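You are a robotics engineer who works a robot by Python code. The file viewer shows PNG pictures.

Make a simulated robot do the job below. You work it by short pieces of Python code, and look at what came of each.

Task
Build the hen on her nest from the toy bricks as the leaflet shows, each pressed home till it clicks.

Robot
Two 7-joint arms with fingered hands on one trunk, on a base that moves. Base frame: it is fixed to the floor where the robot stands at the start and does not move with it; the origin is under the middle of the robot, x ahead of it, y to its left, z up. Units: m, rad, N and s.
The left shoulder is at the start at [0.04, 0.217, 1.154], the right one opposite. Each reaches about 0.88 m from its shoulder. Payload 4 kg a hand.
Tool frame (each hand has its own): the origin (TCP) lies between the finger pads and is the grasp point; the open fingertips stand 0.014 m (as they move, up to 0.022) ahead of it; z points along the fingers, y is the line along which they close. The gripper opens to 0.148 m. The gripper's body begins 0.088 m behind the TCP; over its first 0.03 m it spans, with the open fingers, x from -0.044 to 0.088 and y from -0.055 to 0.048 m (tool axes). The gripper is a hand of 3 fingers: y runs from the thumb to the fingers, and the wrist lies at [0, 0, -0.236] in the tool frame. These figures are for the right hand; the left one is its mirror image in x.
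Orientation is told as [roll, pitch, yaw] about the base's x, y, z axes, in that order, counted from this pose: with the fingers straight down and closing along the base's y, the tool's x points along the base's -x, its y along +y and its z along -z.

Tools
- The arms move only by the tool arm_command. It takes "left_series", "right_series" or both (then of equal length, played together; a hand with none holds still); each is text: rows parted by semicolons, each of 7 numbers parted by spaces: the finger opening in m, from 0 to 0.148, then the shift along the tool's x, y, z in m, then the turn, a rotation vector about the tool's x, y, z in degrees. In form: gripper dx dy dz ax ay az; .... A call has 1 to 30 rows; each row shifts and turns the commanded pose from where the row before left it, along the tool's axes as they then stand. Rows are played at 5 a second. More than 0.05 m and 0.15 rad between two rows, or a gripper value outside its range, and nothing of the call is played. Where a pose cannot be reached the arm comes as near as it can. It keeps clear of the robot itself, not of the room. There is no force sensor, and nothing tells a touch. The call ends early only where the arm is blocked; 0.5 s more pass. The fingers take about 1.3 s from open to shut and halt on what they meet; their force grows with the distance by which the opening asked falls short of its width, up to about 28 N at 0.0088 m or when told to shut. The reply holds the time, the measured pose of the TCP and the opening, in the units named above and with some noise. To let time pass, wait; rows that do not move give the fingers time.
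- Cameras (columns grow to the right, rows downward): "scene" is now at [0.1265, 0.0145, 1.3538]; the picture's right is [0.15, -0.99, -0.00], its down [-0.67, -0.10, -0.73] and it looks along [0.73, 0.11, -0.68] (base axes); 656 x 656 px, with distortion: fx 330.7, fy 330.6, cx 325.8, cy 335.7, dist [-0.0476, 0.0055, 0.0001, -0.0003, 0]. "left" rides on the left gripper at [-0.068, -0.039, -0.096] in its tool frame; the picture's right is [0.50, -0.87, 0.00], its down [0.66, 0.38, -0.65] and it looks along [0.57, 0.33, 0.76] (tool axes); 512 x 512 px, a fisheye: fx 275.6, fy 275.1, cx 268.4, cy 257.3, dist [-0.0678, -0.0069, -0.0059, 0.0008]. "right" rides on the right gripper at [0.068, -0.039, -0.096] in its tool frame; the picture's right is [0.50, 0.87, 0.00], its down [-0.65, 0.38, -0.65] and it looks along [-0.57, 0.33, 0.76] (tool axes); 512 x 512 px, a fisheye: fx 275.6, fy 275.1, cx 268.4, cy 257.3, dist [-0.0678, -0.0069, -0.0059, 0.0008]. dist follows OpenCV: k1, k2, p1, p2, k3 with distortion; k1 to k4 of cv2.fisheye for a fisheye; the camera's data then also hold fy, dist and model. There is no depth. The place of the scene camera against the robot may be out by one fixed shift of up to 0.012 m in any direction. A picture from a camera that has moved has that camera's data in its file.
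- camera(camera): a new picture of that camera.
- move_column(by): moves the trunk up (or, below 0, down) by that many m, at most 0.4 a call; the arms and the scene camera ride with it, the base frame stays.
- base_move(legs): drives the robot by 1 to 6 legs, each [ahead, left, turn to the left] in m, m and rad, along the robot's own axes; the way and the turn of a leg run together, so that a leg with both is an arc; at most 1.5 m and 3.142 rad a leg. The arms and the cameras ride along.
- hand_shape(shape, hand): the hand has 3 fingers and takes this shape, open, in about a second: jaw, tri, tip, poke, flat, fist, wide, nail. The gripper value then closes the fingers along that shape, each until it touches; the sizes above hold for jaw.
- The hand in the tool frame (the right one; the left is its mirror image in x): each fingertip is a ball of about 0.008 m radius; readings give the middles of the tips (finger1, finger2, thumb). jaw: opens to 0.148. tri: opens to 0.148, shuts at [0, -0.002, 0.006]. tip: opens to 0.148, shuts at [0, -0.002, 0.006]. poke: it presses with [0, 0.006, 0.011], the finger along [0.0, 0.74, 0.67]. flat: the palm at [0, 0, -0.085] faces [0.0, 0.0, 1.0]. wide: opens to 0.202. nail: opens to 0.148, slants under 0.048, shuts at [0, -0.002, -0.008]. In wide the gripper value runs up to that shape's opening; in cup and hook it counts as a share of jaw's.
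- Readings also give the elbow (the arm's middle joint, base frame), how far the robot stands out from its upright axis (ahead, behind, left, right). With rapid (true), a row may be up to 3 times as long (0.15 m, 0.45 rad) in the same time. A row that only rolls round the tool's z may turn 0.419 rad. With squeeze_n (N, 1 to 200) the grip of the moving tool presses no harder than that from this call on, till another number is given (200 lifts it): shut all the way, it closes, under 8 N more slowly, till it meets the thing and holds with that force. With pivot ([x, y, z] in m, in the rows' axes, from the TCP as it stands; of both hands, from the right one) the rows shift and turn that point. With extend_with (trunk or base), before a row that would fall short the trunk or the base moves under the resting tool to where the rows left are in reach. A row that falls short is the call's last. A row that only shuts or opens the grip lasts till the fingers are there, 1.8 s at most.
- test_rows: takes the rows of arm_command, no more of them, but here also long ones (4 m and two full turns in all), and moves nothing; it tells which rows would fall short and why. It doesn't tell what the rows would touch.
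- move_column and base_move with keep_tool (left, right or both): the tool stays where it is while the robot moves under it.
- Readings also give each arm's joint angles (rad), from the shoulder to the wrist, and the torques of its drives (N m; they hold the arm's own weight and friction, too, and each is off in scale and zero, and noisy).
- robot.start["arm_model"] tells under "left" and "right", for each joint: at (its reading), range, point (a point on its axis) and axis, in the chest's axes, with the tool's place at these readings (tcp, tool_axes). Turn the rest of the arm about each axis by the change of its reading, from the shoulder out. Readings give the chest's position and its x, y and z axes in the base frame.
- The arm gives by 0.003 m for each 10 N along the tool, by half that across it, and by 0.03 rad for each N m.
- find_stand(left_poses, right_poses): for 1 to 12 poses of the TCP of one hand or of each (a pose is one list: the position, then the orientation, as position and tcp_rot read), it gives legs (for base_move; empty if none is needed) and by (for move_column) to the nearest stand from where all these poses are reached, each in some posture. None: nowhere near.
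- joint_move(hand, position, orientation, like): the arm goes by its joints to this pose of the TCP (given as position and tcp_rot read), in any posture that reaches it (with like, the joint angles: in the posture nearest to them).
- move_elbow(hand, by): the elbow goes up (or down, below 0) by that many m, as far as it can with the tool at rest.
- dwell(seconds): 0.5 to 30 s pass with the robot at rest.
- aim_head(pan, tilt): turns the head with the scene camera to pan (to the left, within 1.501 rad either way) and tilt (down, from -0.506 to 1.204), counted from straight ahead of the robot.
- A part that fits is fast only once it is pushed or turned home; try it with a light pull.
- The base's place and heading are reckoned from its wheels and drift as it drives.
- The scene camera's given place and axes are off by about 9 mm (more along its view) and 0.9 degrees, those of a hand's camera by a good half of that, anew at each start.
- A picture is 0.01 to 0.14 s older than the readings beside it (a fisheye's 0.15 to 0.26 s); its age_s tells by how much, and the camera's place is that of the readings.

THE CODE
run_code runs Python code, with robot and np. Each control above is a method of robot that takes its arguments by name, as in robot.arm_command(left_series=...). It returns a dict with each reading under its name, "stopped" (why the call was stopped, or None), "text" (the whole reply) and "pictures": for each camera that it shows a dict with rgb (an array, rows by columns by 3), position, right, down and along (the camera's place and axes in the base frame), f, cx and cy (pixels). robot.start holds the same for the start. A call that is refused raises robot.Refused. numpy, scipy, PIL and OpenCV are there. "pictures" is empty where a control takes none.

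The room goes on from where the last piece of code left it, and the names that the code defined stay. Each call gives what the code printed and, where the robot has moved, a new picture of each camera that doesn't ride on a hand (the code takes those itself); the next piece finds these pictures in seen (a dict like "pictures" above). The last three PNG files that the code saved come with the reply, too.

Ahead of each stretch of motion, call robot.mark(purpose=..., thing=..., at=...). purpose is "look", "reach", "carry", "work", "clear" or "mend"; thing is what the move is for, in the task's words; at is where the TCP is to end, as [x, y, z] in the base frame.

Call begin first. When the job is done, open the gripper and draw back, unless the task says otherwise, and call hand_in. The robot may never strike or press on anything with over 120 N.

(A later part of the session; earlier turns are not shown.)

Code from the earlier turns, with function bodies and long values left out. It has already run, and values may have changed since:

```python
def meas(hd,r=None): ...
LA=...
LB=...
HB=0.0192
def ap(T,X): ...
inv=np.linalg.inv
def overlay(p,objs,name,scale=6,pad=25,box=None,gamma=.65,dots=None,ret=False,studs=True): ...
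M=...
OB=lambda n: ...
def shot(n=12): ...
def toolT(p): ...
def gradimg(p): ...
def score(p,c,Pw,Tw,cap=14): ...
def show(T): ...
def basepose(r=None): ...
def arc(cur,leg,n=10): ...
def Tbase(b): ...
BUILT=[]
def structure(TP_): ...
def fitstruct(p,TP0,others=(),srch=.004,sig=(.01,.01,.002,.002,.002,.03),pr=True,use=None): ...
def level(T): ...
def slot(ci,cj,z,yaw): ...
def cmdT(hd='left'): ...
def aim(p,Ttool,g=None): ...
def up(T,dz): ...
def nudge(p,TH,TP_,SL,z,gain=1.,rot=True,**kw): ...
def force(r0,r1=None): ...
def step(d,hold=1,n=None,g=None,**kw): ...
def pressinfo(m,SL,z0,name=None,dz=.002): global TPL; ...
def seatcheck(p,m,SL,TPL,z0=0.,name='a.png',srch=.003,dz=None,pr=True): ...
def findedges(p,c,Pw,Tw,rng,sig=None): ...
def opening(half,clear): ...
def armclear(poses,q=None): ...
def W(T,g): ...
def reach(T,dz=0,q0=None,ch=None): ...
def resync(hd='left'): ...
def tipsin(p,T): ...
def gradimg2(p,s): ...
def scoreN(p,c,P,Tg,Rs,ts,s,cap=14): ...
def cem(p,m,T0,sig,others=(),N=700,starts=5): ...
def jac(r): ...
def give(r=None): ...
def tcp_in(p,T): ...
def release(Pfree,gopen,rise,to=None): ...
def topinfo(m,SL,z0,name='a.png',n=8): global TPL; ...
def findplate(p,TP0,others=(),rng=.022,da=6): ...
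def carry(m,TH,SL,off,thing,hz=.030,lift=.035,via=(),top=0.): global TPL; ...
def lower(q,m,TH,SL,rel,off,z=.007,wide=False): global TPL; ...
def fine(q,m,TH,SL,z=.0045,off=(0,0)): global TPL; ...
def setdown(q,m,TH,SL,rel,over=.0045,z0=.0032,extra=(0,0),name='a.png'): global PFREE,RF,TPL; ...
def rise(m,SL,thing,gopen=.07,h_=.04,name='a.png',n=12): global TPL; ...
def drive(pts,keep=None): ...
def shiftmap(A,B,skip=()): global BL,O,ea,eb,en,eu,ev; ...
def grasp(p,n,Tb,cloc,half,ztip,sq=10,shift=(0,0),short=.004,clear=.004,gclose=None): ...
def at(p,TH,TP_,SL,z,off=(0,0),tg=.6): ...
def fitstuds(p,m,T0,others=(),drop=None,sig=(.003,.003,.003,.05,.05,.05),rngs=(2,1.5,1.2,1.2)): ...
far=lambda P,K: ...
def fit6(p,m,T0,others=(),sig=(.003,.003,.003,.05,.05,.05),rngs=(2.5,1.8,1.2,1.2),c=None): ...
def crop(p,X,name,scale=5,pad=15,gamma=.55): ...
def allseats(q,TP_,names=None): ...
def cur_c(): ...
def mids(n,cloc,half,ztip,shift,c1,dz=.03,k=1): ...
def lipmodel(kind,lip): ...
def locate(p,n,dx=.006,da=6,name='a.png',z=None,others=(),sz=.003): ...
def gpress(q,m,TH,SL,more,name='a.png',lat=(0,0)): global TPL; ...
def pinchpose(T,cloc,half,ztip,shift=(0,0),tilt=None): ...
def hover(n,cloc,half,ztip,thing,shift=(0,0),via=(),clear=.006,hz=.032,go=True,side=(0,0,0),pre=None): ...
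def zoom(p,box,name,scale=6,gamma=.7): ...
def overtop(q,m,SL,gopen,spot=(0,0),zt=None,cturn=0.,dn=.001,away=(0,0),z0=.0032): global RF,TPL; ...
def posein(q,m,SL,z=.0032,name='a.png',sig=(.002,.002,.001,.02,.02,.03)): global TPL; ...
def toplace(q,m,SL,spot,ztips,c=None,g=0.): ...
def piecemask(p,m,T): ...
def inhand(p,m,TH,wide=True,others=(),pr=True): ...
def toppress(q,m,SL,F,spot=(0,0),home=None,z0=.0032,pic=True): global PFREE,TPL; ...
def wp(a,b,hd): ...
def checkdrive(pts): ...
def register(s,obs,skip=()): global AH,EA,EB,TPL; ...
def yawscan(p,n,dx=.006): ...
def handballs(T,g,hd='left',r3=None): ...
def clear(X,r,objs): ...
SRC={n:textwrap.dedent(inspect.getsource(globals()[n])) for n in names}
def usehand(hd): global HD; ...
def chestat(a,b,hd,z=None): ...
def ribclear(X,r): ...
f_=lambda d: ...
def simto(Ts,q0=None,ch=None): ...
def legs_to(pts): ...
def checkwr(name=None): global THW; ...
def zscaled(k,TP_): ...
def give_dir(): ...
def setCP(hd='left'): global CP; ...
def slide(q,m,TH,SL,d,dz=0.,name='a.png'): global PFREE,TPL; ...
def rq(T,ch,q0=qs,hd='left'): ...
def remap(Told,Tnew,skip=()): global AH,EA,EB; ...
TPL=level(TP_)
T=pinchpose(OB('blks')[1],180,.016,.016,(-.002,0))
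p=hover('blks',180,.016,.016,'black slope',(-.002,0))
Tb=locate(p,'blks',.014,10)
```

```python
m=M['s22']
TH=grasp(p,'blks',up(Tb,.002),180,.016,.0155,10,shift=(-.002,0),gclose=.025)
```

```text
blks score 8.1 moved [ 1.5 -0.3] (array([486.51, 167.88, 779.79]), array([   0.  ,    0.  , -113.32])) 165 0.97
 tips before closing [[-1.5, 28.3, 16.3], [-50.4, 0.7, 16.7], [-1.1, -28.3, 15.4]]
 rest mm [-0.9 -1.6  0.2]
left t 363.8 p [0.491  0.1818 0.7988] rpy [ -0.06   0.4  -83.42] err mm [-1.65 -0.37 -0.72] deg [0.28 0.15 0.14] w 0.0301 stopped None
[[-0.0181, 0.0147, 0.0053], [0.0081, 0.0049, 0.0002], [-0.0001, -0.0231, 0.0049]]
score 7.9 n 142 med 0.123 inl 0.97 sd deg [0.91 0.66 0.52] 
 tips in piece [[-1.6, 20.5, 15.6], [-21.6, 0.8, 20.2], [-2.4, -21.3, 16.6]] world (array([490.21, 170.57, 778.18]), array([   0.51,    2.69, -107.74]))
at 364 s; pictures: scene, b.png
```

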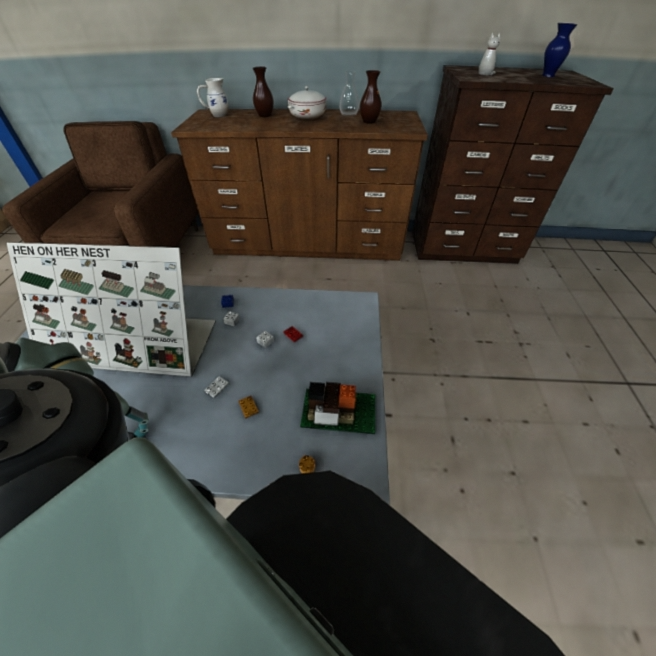

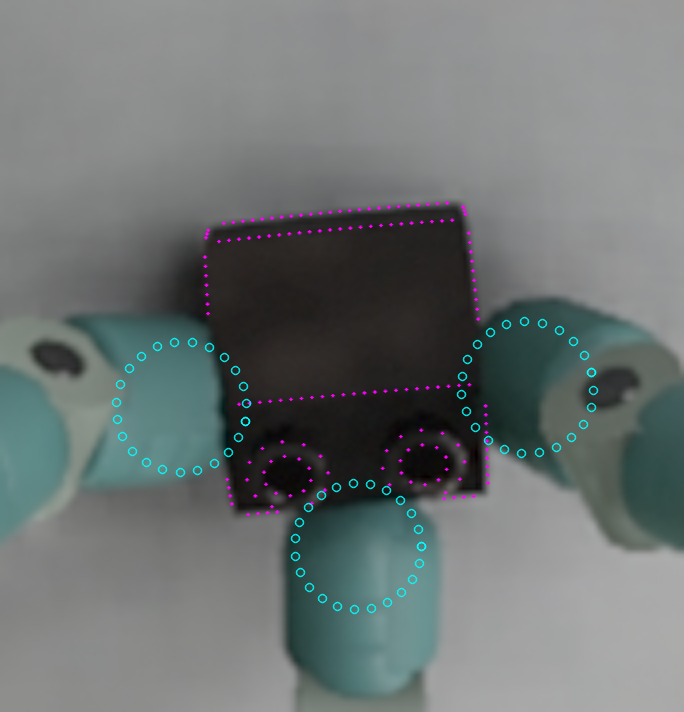

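```python
SL=slot(1.5,2.5,4*HB,0)
q,TH,rel=carry(m,TH,SL,(0,0),'black slope',hz=.020,lift=.06,top=.003)
overlay(q,[(m,toolT(q)@TH)],'b.png',6,40,gamma=.35)
```

```text
17 every row is in reach leaflet 0.144 (np.float64(0.195), array([ 1.37,  1.16, -1.73,  2.18, -2.31,  1.6 , -1.42]), np.float64(0.0))
left t 367.3 p [ 0.6411 -0.1785  0.9048] rpy [  0.17  -0.17 -55.92] err mm [ 0.6  -0.1   2.51] deg [-0.05 -0.24  0.13] w 0.0301 stopped None
[1.339, 1.176, -1.698, 2.204, -2.339, 1.613, -1.412] [[-0.0229, 0.0129, 0.0061], [0.0074, 0.0047, 0.0], [-0.0006, -0.0235, 0.0052]]
score 7.3 n 149 med 0.129 inl 0.95 sd deg [1.18 0.8  0.65] 
 tips in piece [[-0.8, 21.7, 16.2], [-22.4, -1.1, 22.2], [-1.0, -21.0, 16.4]] world (array([ 642.79, -191.34,  881.55]), array([ -0.68,  -0.92, -87.  ]))
plate (array([ 642.88, -240.12,  784.52]), array([  0.03,  -0.12, -86.33])) n 1412 med 0.109 inl 0.92
piece in its slot: mm, deg (array([-0.47,  3.08, 20.33]), array([-0.71, -0.8 , -0.68]))
at 367 s; pictures: scene, a.png, b.png
```

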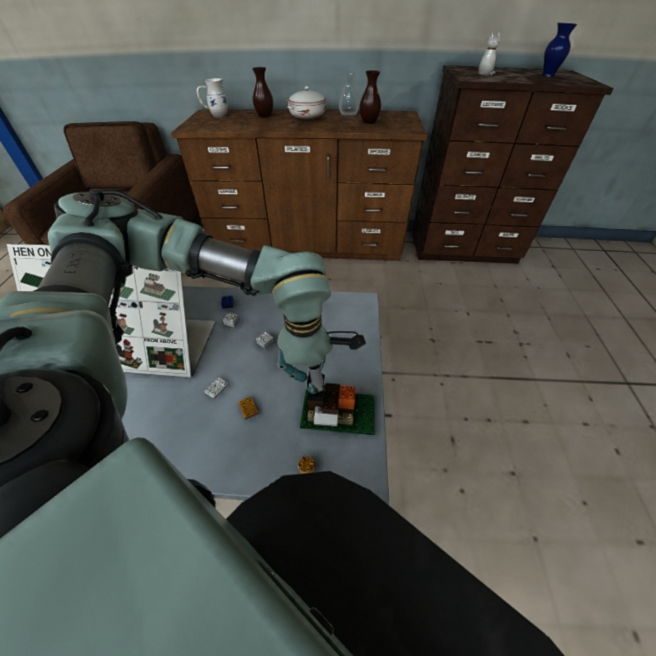

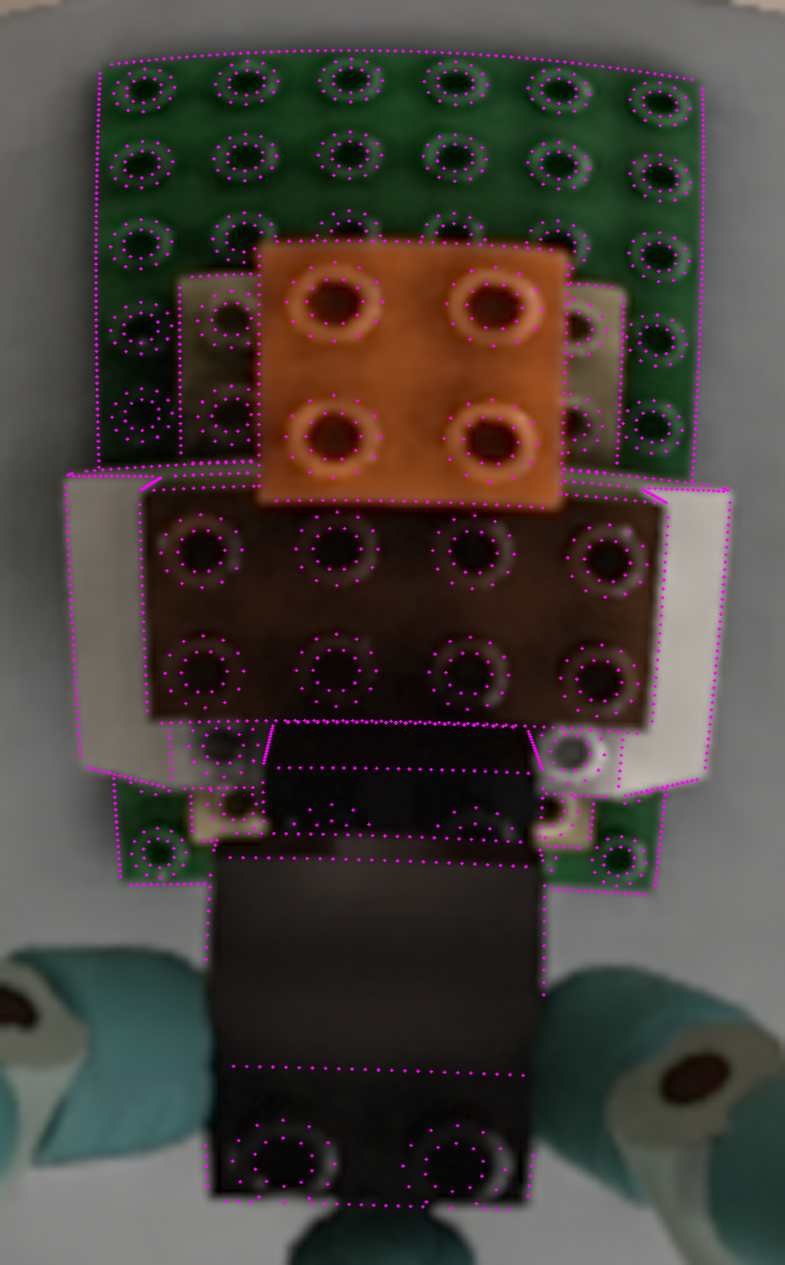

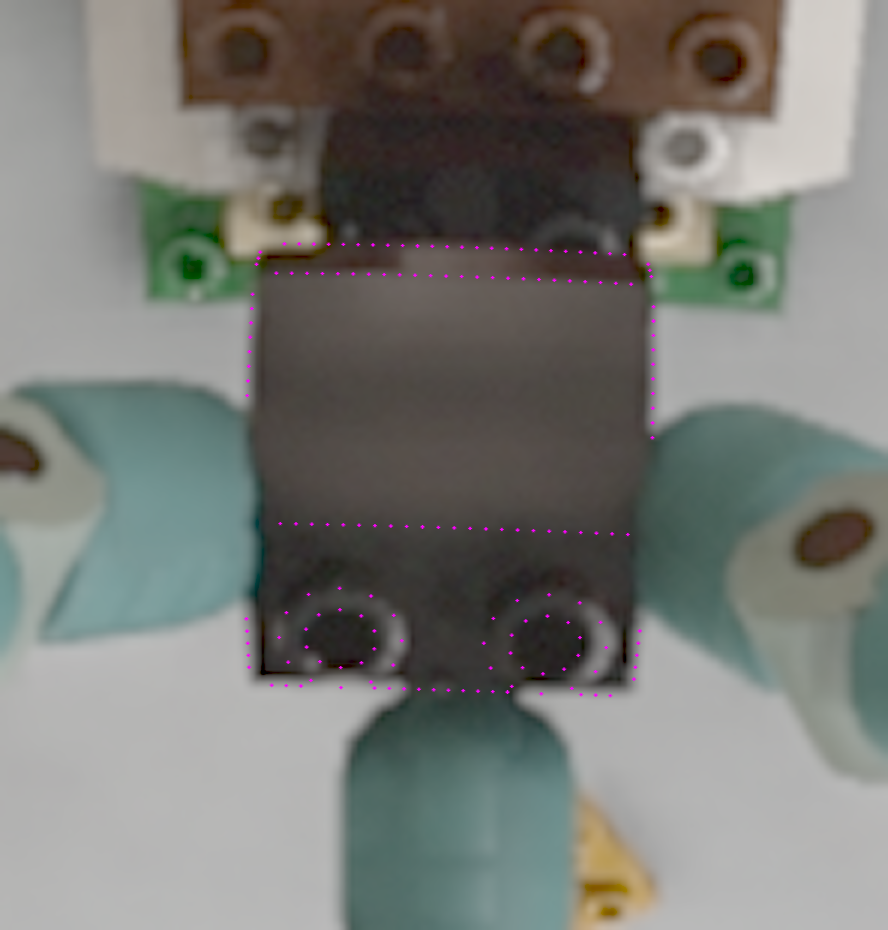

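```python
for k in('lower','fine'): SRC[k]=SRC[k].replace("pp+=[pp[-1]]*2","pp+=[pp[-1]]*3")
usehand('left');setCP()
q,TH,rel=lower(q,m,TH,SL,rel,(0,0),z=.0056)
overlay(q,[(m,toolT(q)@TH)],'b.png',6,40,gamma=.35)
```

```text
CP [-0.01  0.17 -1.  ]
left t 368.4 p [ 0.6373 -0.1802  0.889 ] rpy [  0.4    0.4  -55.46] err mm [ 0.09 -0.68  1.21] deg [-0.02  0.27 -0.09] w 0.0297 stopped None
score 6.6 n 140 med 0.124 inl 0.9 sd deg [1.25 0.91 0.69] 
 tips in piece [[-0.7, 22.0, 16.4], [-22.3, -0.7, 22.5], [-0.8, -20.7, 17.2]] world (array([ 640.41, -194.38,  865.68]), array([  0.06,   0.33, -86.67]))
plate (array([ 643.18, -241.28,  785.55]), array([ -0.02,  -0.06, -86.35])) n 1344 med 0.124 inl 0.94
piece in its slot: mm, deg (array([1.1 , 0.19, 3.38]), array([ 0.08,  0.38, -0.31]))
at 368 s; pictures: scene, a.png, b.png
```

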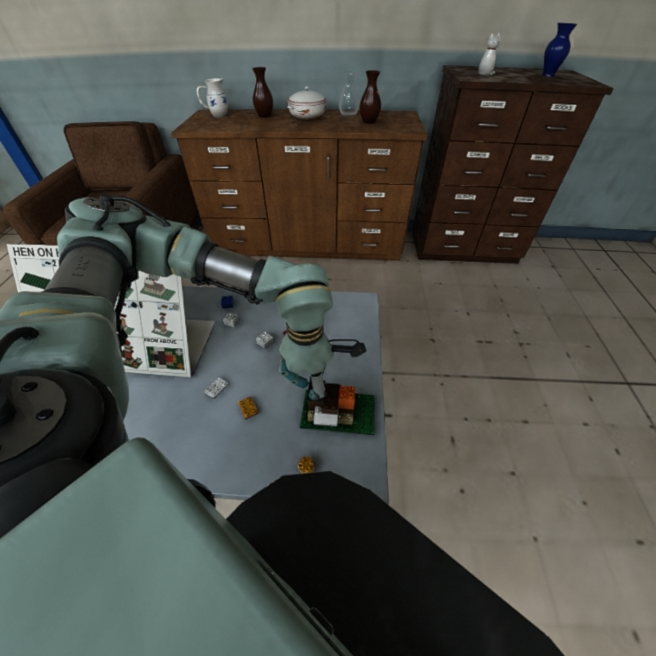

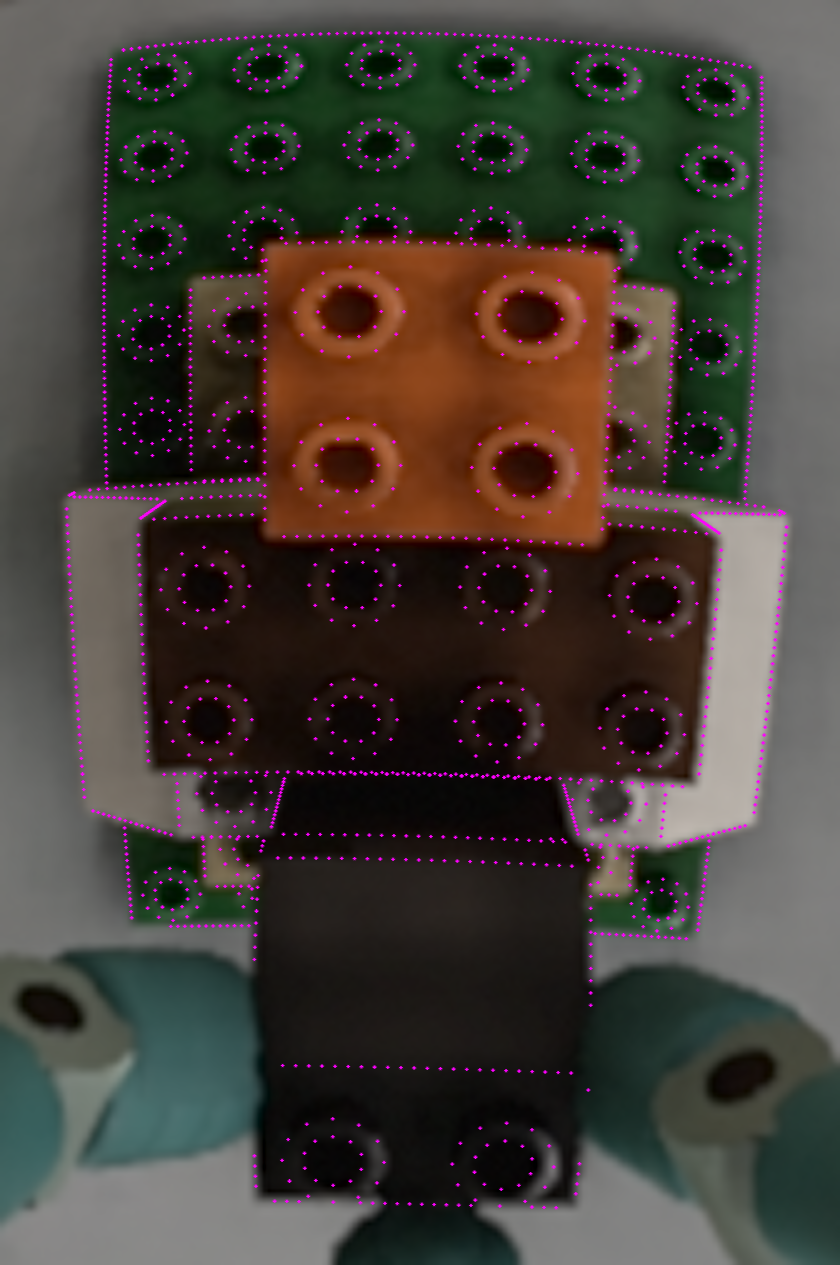

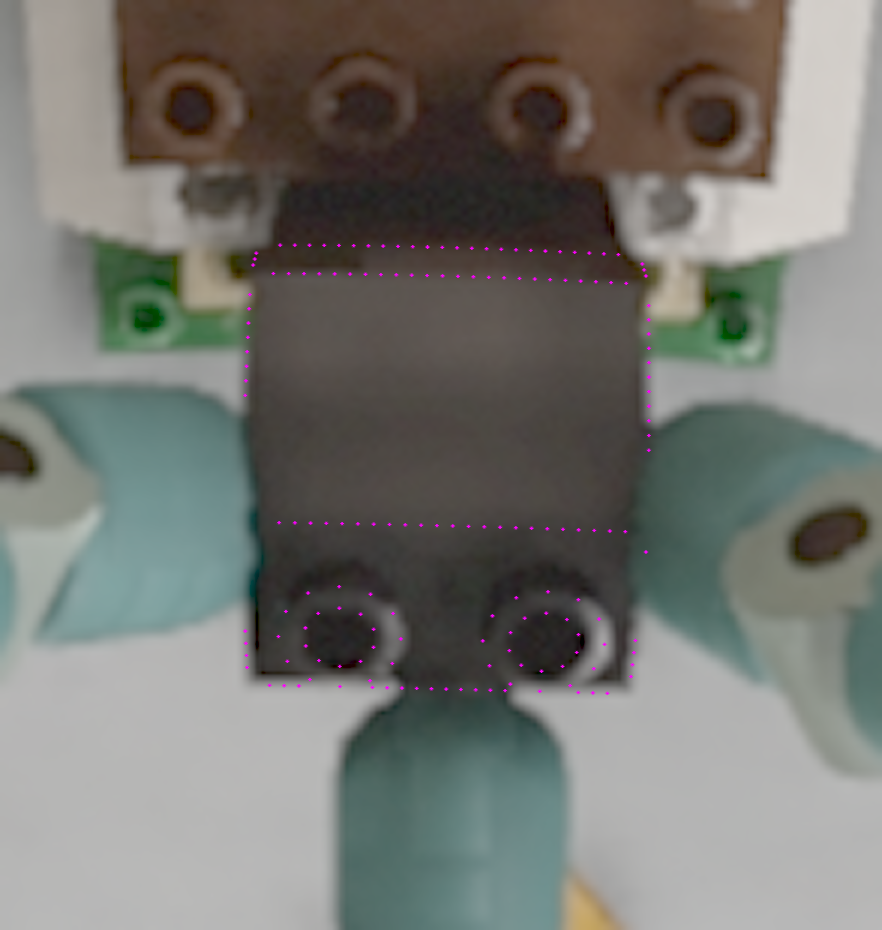

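```python
robot.mark(purpose='work',thing='black slope',at=list(map(float,(TPL@SL@inv(TH))[:3,3])))
SRC['setdown']=SRC['setdown'].replace("pp=[(p+d0-ez*max(rel[2,3]-z0,0)*.5,R,g)]+","pp=[(p+d0-ez*max(rel[2,3]-z0,0)*.3,R,g)]*(2 if np.linalg.norm(d0)>.0008 else 1)+").replace("pp+=[pp[-1]]\n","pp+=[pp[-1]]*2\n");usehand('left')
q,TH,rel=setdown(q,m,TH,SL,rel,over=.003,extra=(-.0004,0))
overlay(q,[(m,toolT(q)@TH)],'b.png',6,40,gamma=.35)
```

```text
left t 369.5 p [ 0.637  -0.1785  0.8864] rpy [  0.4    0.29 -55.46] err mm [ 0.1  -0.97  1.79] deg [-0.11  0.21 -0.09] w 0.0295 stopped None
F [-0.2  0.4  5. ] [[-0.0212, 0.013, 0.006], [0.0074, 0.0047, 0.0], [-0.0006, -0.0235, 0.0052]]
score 6.9 n 148 med 0.143 inl 0.92 sd deg [1.23 0.88 0.72] 
 tips in piece [[-1.7, 21.3, 15.8], [-22.2, -0.3, 22.0], [-1.2, -20.6, 16.3]] world (array([ 640.09, -191.33,  864.62]), array([ -0.29,  -0.67, -85.62]))
plate (array([ 643.32, -240.22,  785.85]), array([ -0.01,  -0.06, -86.32])) n 1357 med 0.116 inl 0.93
piece in its slot: mm, deg (array([-0.92, -0.1 ,  2.02]), array([-0.28, -0.61,  0.7 ]))
at 370 s; pictures: scene, a.png, b.png
```

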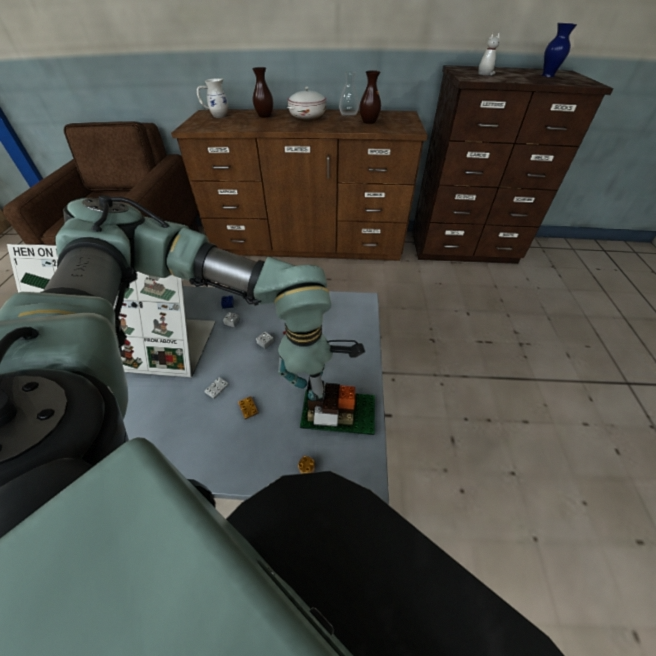

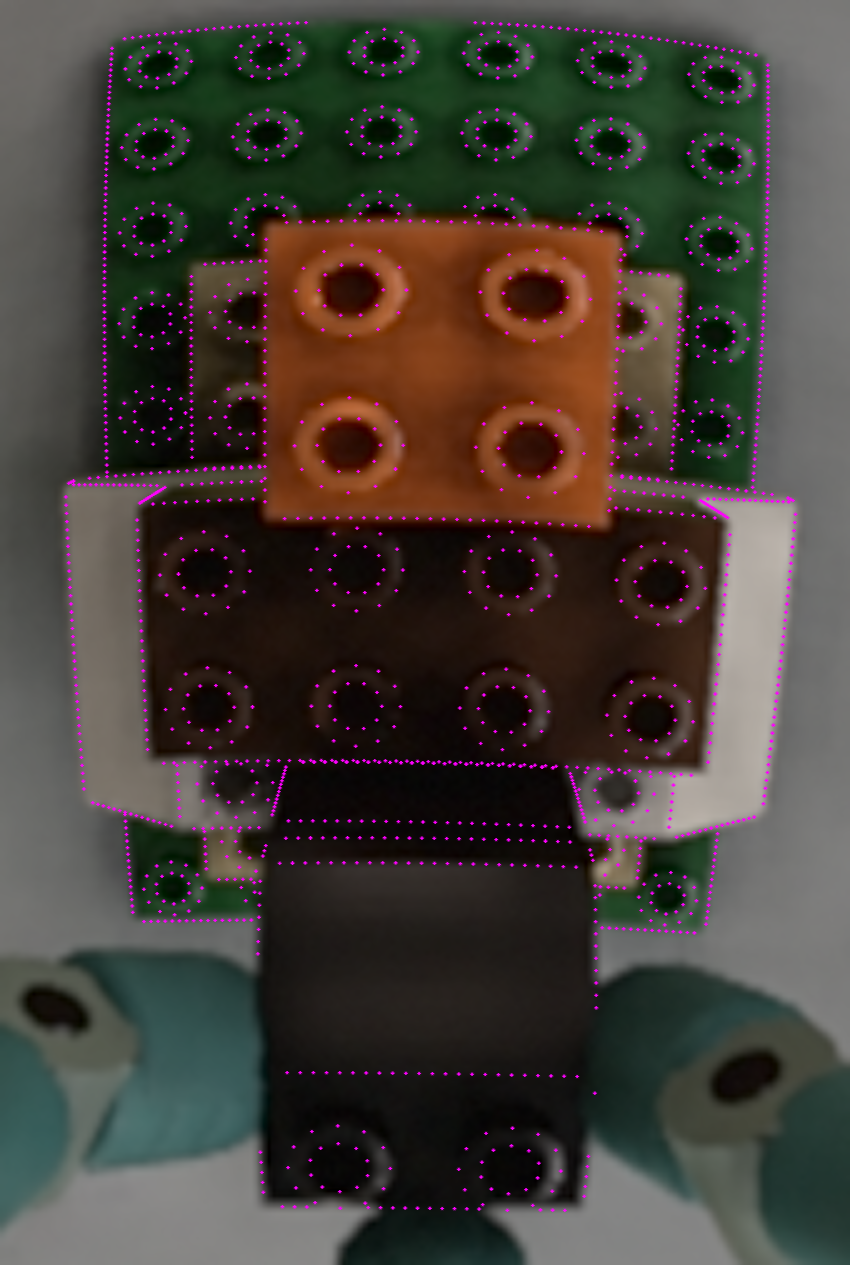

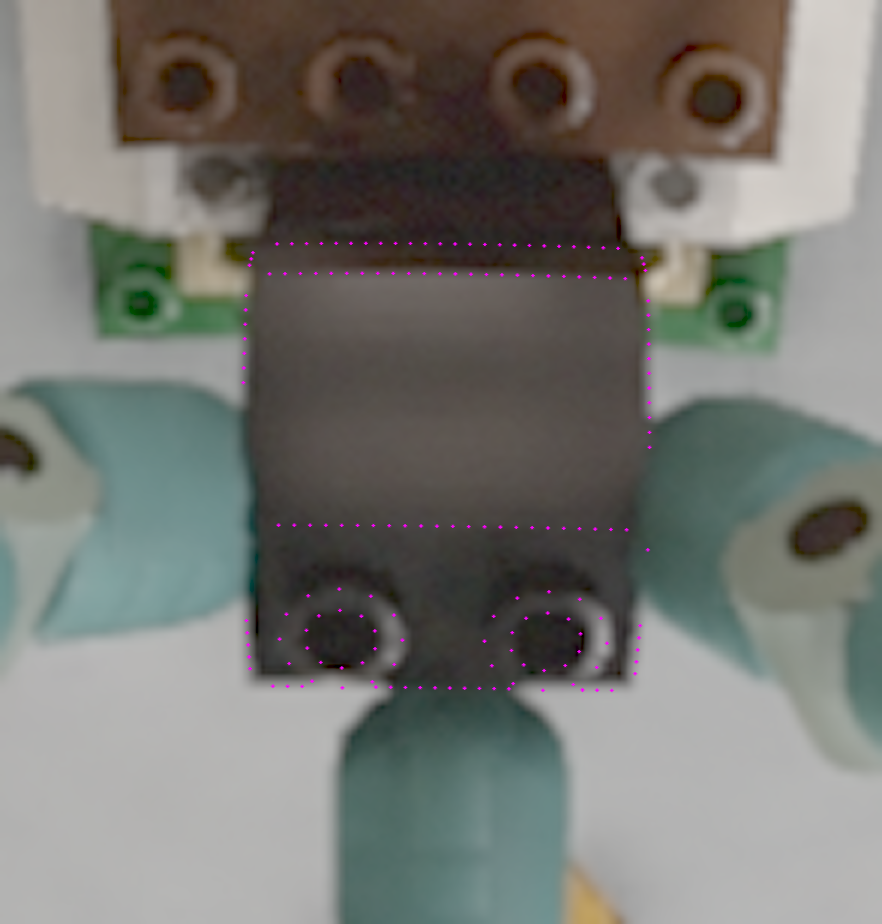

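```python
import inspect
robot.mark(purpose='work',thing='black slope',at=list(map(float,meas('left')[0]-[0,0,.003])))
q,TH,rel=gpress(q,m,TH,SL,.009,lat=(.0005,0))
```

```text
left t 370.6 p [ 0.6372 -0.1791  0.8809] rpy [  0.23  -0.17 -55.52] err mm [ 0.37 -2.6   5.29] deg [-0.59  0.09 -0.15] w 0.0308 stopped None
F [-1.2 -0.3 15.9] [[-0.0215, 0.0131, 0.0053], [0.0074, 0.0047, 0.0], [-0.0006, -0.0235, 0.0052]]
score 6.9 n 138 med 0.072 inl 0.93 sd deg [1.18 1.07 0.73] 
 tips in piece [[-1.5, 21.4, 15.3], [-22.0, -0.7, 20.5], [-0.8, -20.8, 14.9]] world (array([ 640.7 , -191.37,  861.71]), array([ -0.38,  -0.51, -86.18]))
plate (array([ 643.79, -240.53,  786.49]), array([ -0.03,  -0.14, -86.38])) n 1329 med 0.137 inl 0.93
piece in its slot: mm, deg (array([-1.08, -0.03, -1.46]), array([-0.34, -0.37,  0.2 ]))
at 371 s; pictures: scene, a.png
```

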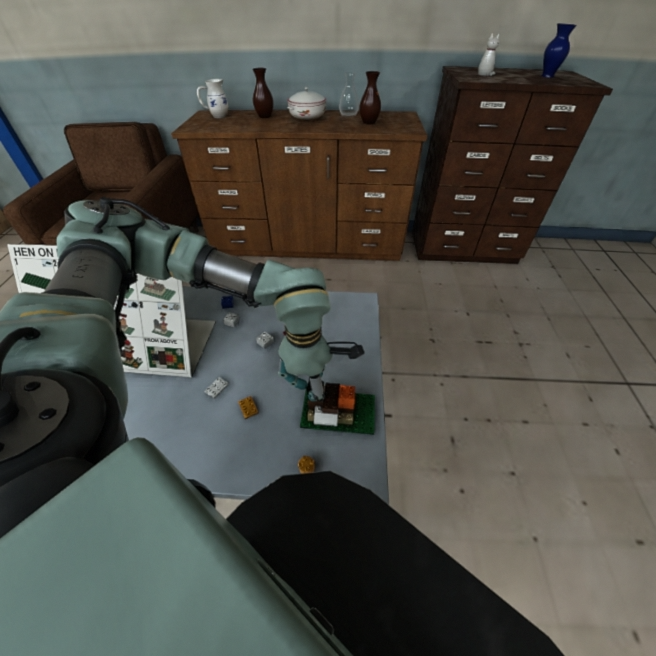

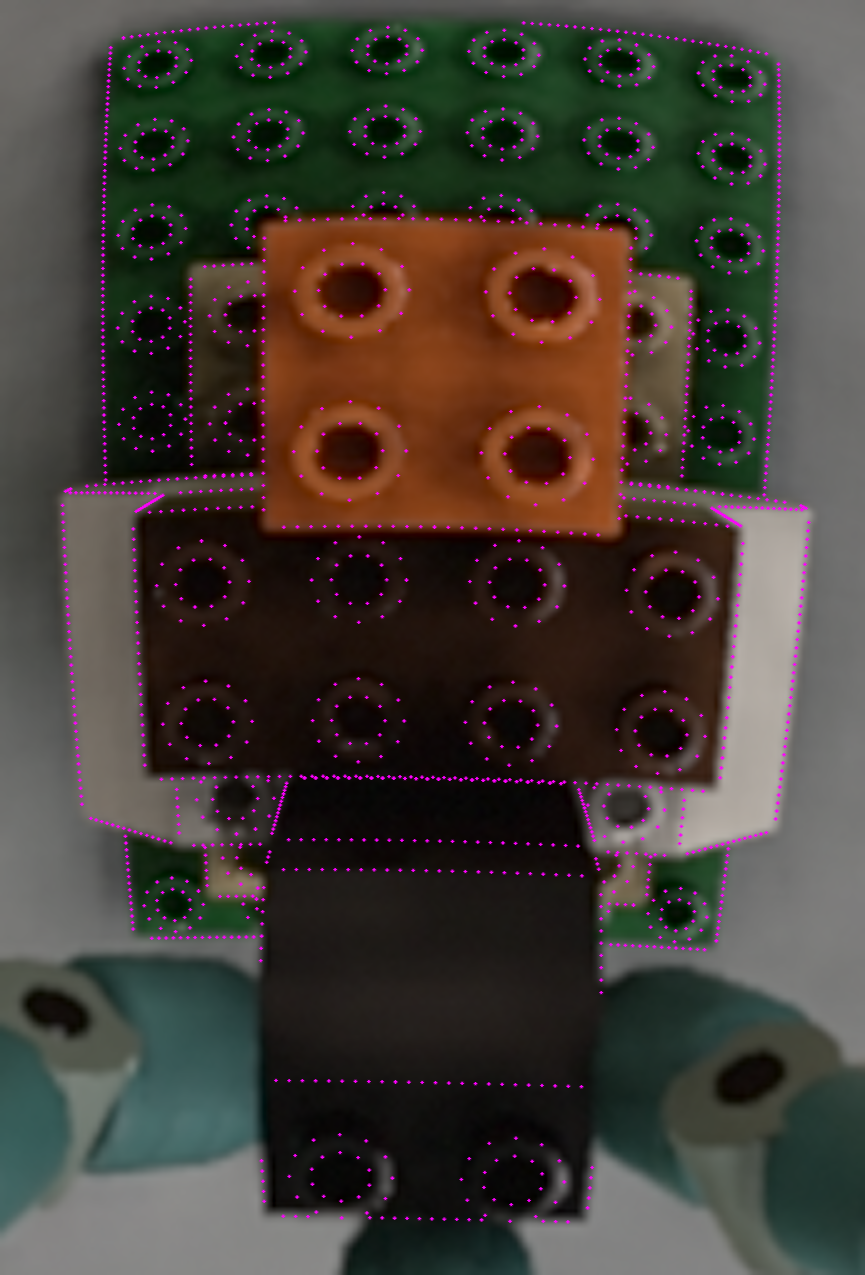

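```python
for n_,m_,S_ in BUILT: print(n_,(S_[:3,3]*1000).round(1),m_['H'])
robot.mark(purpose='work',thing='black slope',at=list(map(float,ap(TPL@SL,[-.006,0,m['H']+.02]))))
q=overtop(q,m,SL,opening(.016,.001),(-.006,0),dn=.005,z0=0.,zt=m['H']+.0041+.0093+.006+.005)
```

```text
tanA [-48.   0.   0.] 0.0192
tanB [-16.   0.   0.] 0.0192
tanC [16.  0.  0.] 0.0192
brA [-40.    0.   19.2] 0.0192
brB [ 8.   0.  19.2] 0.0192
wingF [-24.   32.   19.2] 0.0192
wingN [-24.  -32.   19.2] 0.0192
br24 [-16.    0.   38.4] 0.0192
or1 [16.   0.  38.4] 0.0192
br22 [-48.    0.   38.4] 0.0192
or2 [16.   0.  57.6] 0.0192
blk [-48.    0.   57.6] 0.0192
left t 374.4 p [ 0.6377 -0.1897  0.9086] rpy [  0.23  -0.17 -56.38] err mm [-0.61 -3.05 -0.69] deg [-0.02 -0.29  0.  ] w 0.0 stopped None
plate (array([ 641.98, -240.9 ,  785.03]), array([ -0.05,  -0.1 , -86.32])) n 1408 med 0.115 inl 0.95
tips in slot [[-0.6, 6.0, 41.3], [-11.2, -0.5, 40.5], [-1.7, -4.3, 39.7]]
at 374 s; pictures: scene, a.png
```

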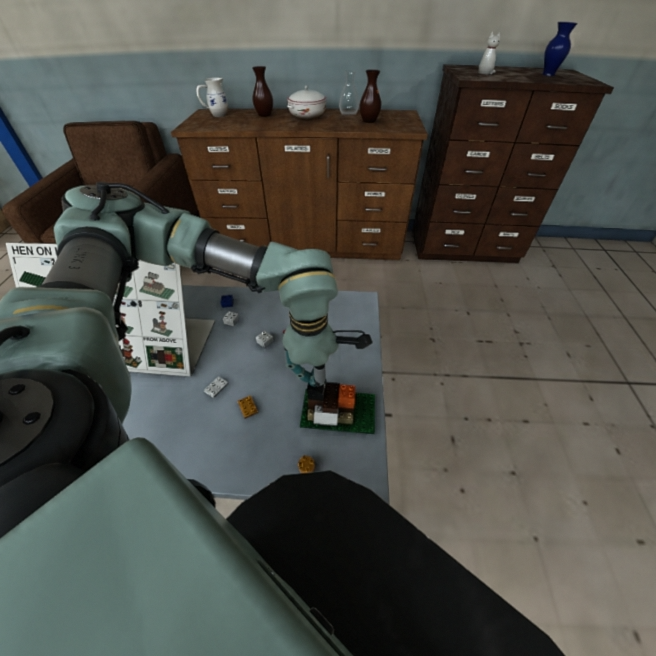

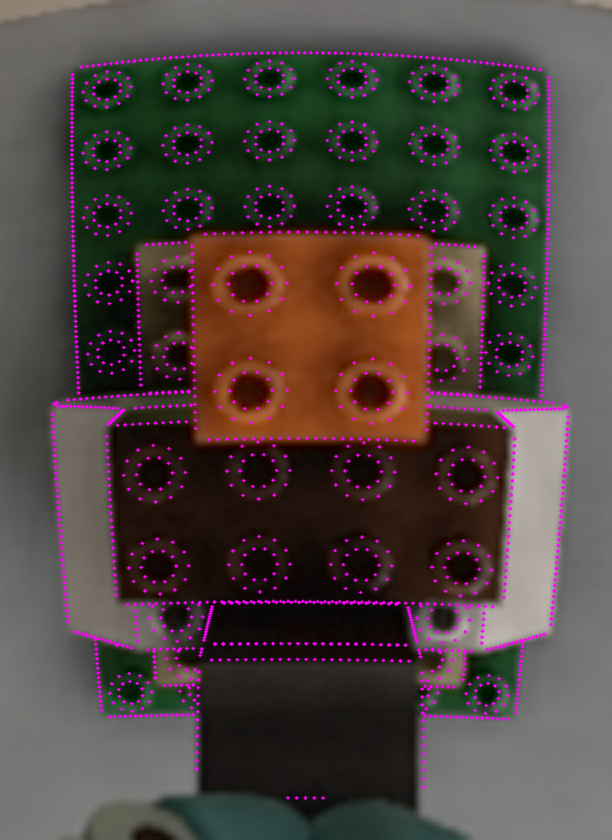

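```python
q=toppress(q,m,SL,22,(-.0075,0),z0=0.)
```

```text
left t 375.9 p [ 0.6361 -0.1851  0.9018] rpy [  0.11  -0.4  -56.44] err mm [-1.52 -2.87  8.79] deg [-0.27 -0.32 -0.05] w 0.0 stopped None
plate (array([ 642.24, -240.98,  785.03]), array([  0.  ,  -0.08, -86.35])) n 1394 med 0.114 inl 0.94
F [-1.3  0.6 22.2] tips in slot [[-5.3, 4.8, 33.7], [-14.1, -1.2, 33.3], [-6.5, -6.5, 33.0]]
at 376 s; pictures: scene, a.png
```

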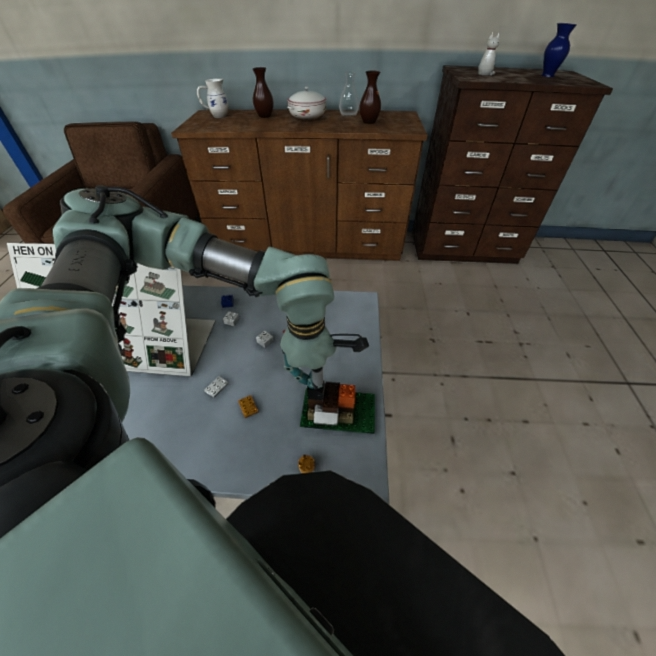

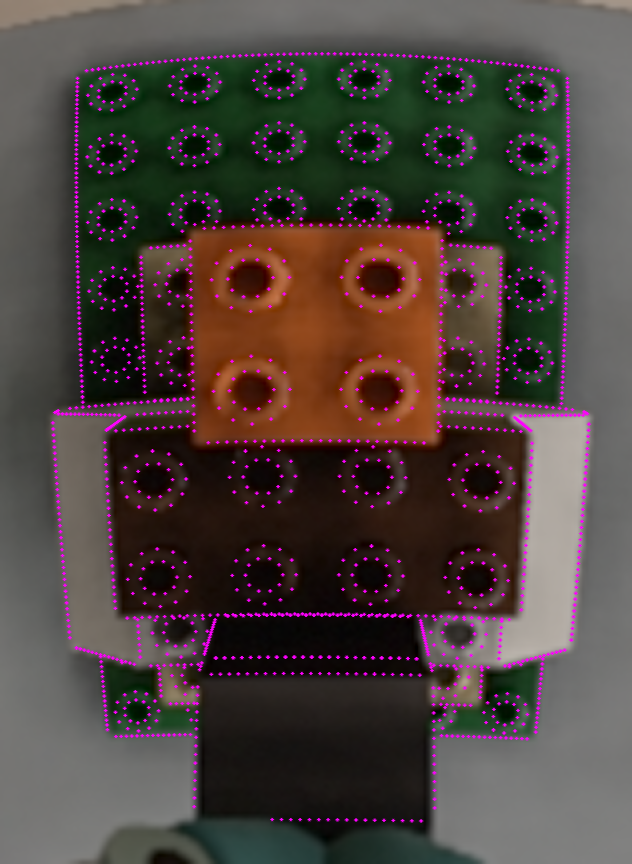

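```python
q,rel=rise(m,SL,'black slope',opening(.016,.006))
BUILT.append(('blks',m,SL))
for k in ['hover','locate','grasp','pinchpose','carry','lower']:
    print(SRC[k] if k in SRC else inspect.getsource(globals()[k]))
```

```text
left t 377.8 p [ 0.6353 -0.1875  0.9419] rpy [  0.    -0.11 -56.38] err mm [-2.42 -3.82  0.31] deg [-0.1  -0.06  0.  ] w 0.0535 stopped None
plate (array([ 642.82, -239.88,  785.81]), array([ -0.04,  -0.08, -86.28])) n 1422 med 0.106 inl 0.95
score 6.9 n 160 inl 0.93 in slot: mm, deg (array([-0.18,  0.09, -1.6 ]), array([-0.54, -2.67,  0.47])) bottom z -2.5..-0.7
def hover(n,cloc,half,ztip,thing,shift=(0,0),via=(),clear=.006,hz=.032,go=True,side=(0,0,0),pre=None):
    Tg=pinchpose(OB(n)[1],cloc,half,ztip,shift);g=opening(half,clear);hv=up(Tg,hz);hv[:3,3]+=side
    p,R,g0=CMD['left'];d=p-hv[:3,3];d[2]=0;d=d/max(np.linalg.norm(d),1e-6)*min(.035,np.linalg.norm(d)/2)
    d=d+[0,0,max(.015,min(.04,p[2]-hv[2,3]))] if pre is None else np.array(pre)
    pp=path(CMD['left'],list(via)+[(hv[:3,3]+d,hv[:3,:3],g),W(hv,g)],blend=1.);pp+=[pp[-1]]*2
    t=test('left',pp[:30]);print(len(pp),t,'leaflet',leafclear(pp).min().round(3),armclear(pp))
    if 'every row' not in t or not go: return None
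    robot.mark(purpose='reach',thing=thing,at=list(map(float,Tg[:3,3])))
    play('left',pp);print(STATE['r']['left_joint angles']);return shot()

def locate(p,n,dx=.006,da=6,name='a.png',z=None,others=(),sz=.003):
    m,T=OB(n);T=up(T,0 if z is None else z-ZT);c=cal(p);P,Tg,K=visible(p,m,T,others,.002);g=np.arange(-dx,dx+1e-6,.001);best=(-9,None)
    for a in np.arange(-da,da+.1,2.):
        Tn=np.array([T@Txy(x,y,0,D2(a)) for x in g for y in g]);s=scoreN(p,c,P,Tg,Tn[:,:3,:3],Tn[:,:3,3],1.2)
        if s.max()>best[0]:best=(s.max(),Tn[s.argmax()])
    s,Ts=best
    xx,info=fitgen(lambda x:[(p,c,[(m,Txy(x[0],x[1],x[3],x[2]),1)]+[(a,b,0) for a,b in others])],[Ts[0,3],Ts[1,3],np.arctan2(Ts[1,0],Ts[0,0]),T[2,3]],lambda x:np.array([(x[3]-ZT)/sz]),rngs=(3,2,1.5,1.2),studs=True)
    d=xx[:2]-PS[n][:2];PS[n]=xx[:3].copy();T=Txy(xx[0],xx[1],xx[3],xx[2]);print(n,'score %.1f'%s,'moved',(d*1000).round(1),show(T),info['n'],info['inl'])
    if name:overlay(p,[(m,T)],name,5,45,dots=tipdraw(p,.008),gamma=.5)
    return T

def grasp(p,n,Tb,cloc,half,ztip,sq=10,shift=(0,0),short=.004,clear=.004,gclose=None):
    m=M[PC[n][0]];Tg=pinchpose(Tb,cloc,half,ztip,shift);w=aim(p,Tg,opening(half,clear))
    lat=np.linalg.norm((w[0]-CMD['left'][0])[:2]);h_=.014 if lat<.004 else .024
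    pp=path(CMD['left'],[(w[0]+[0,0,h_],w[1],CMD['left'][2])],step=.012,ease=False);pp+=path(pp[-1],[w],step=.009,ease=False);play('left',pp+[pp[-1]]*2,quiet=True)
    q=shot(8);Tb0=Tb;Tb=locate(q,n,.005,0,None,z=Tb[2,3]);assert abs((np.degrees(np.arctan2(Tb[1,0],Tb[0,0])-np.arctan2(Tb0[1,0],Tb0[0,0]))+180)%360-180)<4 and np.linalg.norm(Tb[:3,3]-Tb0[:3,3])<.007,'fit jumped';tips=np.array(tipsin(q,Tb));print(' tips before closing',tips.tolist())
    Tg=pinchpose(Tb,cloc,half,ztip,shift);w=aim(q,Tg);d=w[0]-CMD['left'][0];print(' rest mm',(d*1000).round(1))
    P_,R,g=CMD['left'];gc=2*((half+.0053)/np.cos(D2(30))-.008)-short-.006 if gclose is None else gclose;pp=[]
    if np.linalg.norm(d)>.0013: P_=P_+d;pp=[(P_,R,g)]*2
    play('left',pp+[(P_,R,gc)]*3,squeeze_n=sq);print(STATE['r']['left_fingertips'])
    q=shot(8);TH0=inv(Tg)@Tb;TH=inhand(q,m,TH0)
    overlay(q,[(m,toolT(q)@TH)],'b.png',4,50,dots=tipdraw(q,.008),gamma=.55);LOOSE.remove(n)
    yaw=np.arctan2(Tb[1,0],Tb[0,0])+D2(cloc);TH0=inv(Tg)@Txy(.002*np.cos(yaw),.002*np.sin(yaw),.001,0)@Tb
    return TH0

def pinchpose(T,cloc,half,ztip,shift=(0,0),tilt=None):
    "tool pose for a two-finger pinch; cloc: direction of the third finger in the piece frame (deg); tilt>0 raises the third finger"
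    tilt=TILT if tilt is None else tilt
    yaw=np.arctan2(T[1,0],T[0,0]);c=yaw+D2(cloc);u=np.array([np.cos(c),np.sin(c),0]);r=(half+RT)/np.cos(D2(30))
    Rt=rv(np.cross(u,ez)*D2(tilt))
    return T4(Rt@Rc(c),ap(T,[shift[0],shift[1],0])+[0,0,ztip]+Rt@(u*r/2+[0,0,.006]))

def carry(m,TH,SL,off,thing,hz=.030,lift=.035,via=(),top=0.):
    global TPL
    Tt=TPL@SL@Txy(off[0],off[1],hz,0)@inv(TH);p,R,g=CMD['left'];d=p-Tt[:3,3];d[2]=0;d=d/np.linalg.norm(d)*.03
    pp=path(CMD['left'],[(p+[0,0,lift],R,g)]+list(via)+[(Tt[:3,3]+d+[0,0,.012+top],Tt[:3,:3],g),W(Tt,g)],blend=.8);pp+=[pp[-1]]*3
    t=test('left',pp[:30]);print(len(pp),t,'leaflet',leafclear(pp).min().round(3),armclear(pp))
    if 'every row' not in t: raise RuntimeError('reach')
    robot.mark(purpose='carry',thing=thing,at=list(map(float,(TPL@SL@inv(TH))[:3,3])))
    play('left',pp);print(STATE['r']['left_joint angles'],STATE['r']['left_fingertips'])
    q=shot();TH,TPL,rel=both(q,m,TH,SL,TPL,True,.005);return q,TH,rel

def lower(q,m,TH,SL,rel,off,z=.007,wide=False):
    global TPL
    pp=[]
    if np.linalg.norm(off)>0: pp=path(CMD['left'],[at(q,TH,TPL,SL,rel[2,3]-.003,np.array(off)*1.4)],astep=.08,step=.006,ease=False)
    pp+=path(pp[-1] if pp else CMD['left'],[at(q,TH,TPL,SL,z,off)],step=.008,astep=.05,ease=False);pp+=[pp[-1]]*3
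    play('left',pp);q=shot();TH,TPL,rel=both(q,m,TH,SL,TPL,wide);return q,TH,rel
at 378 s; pictures: scene, a.png
```

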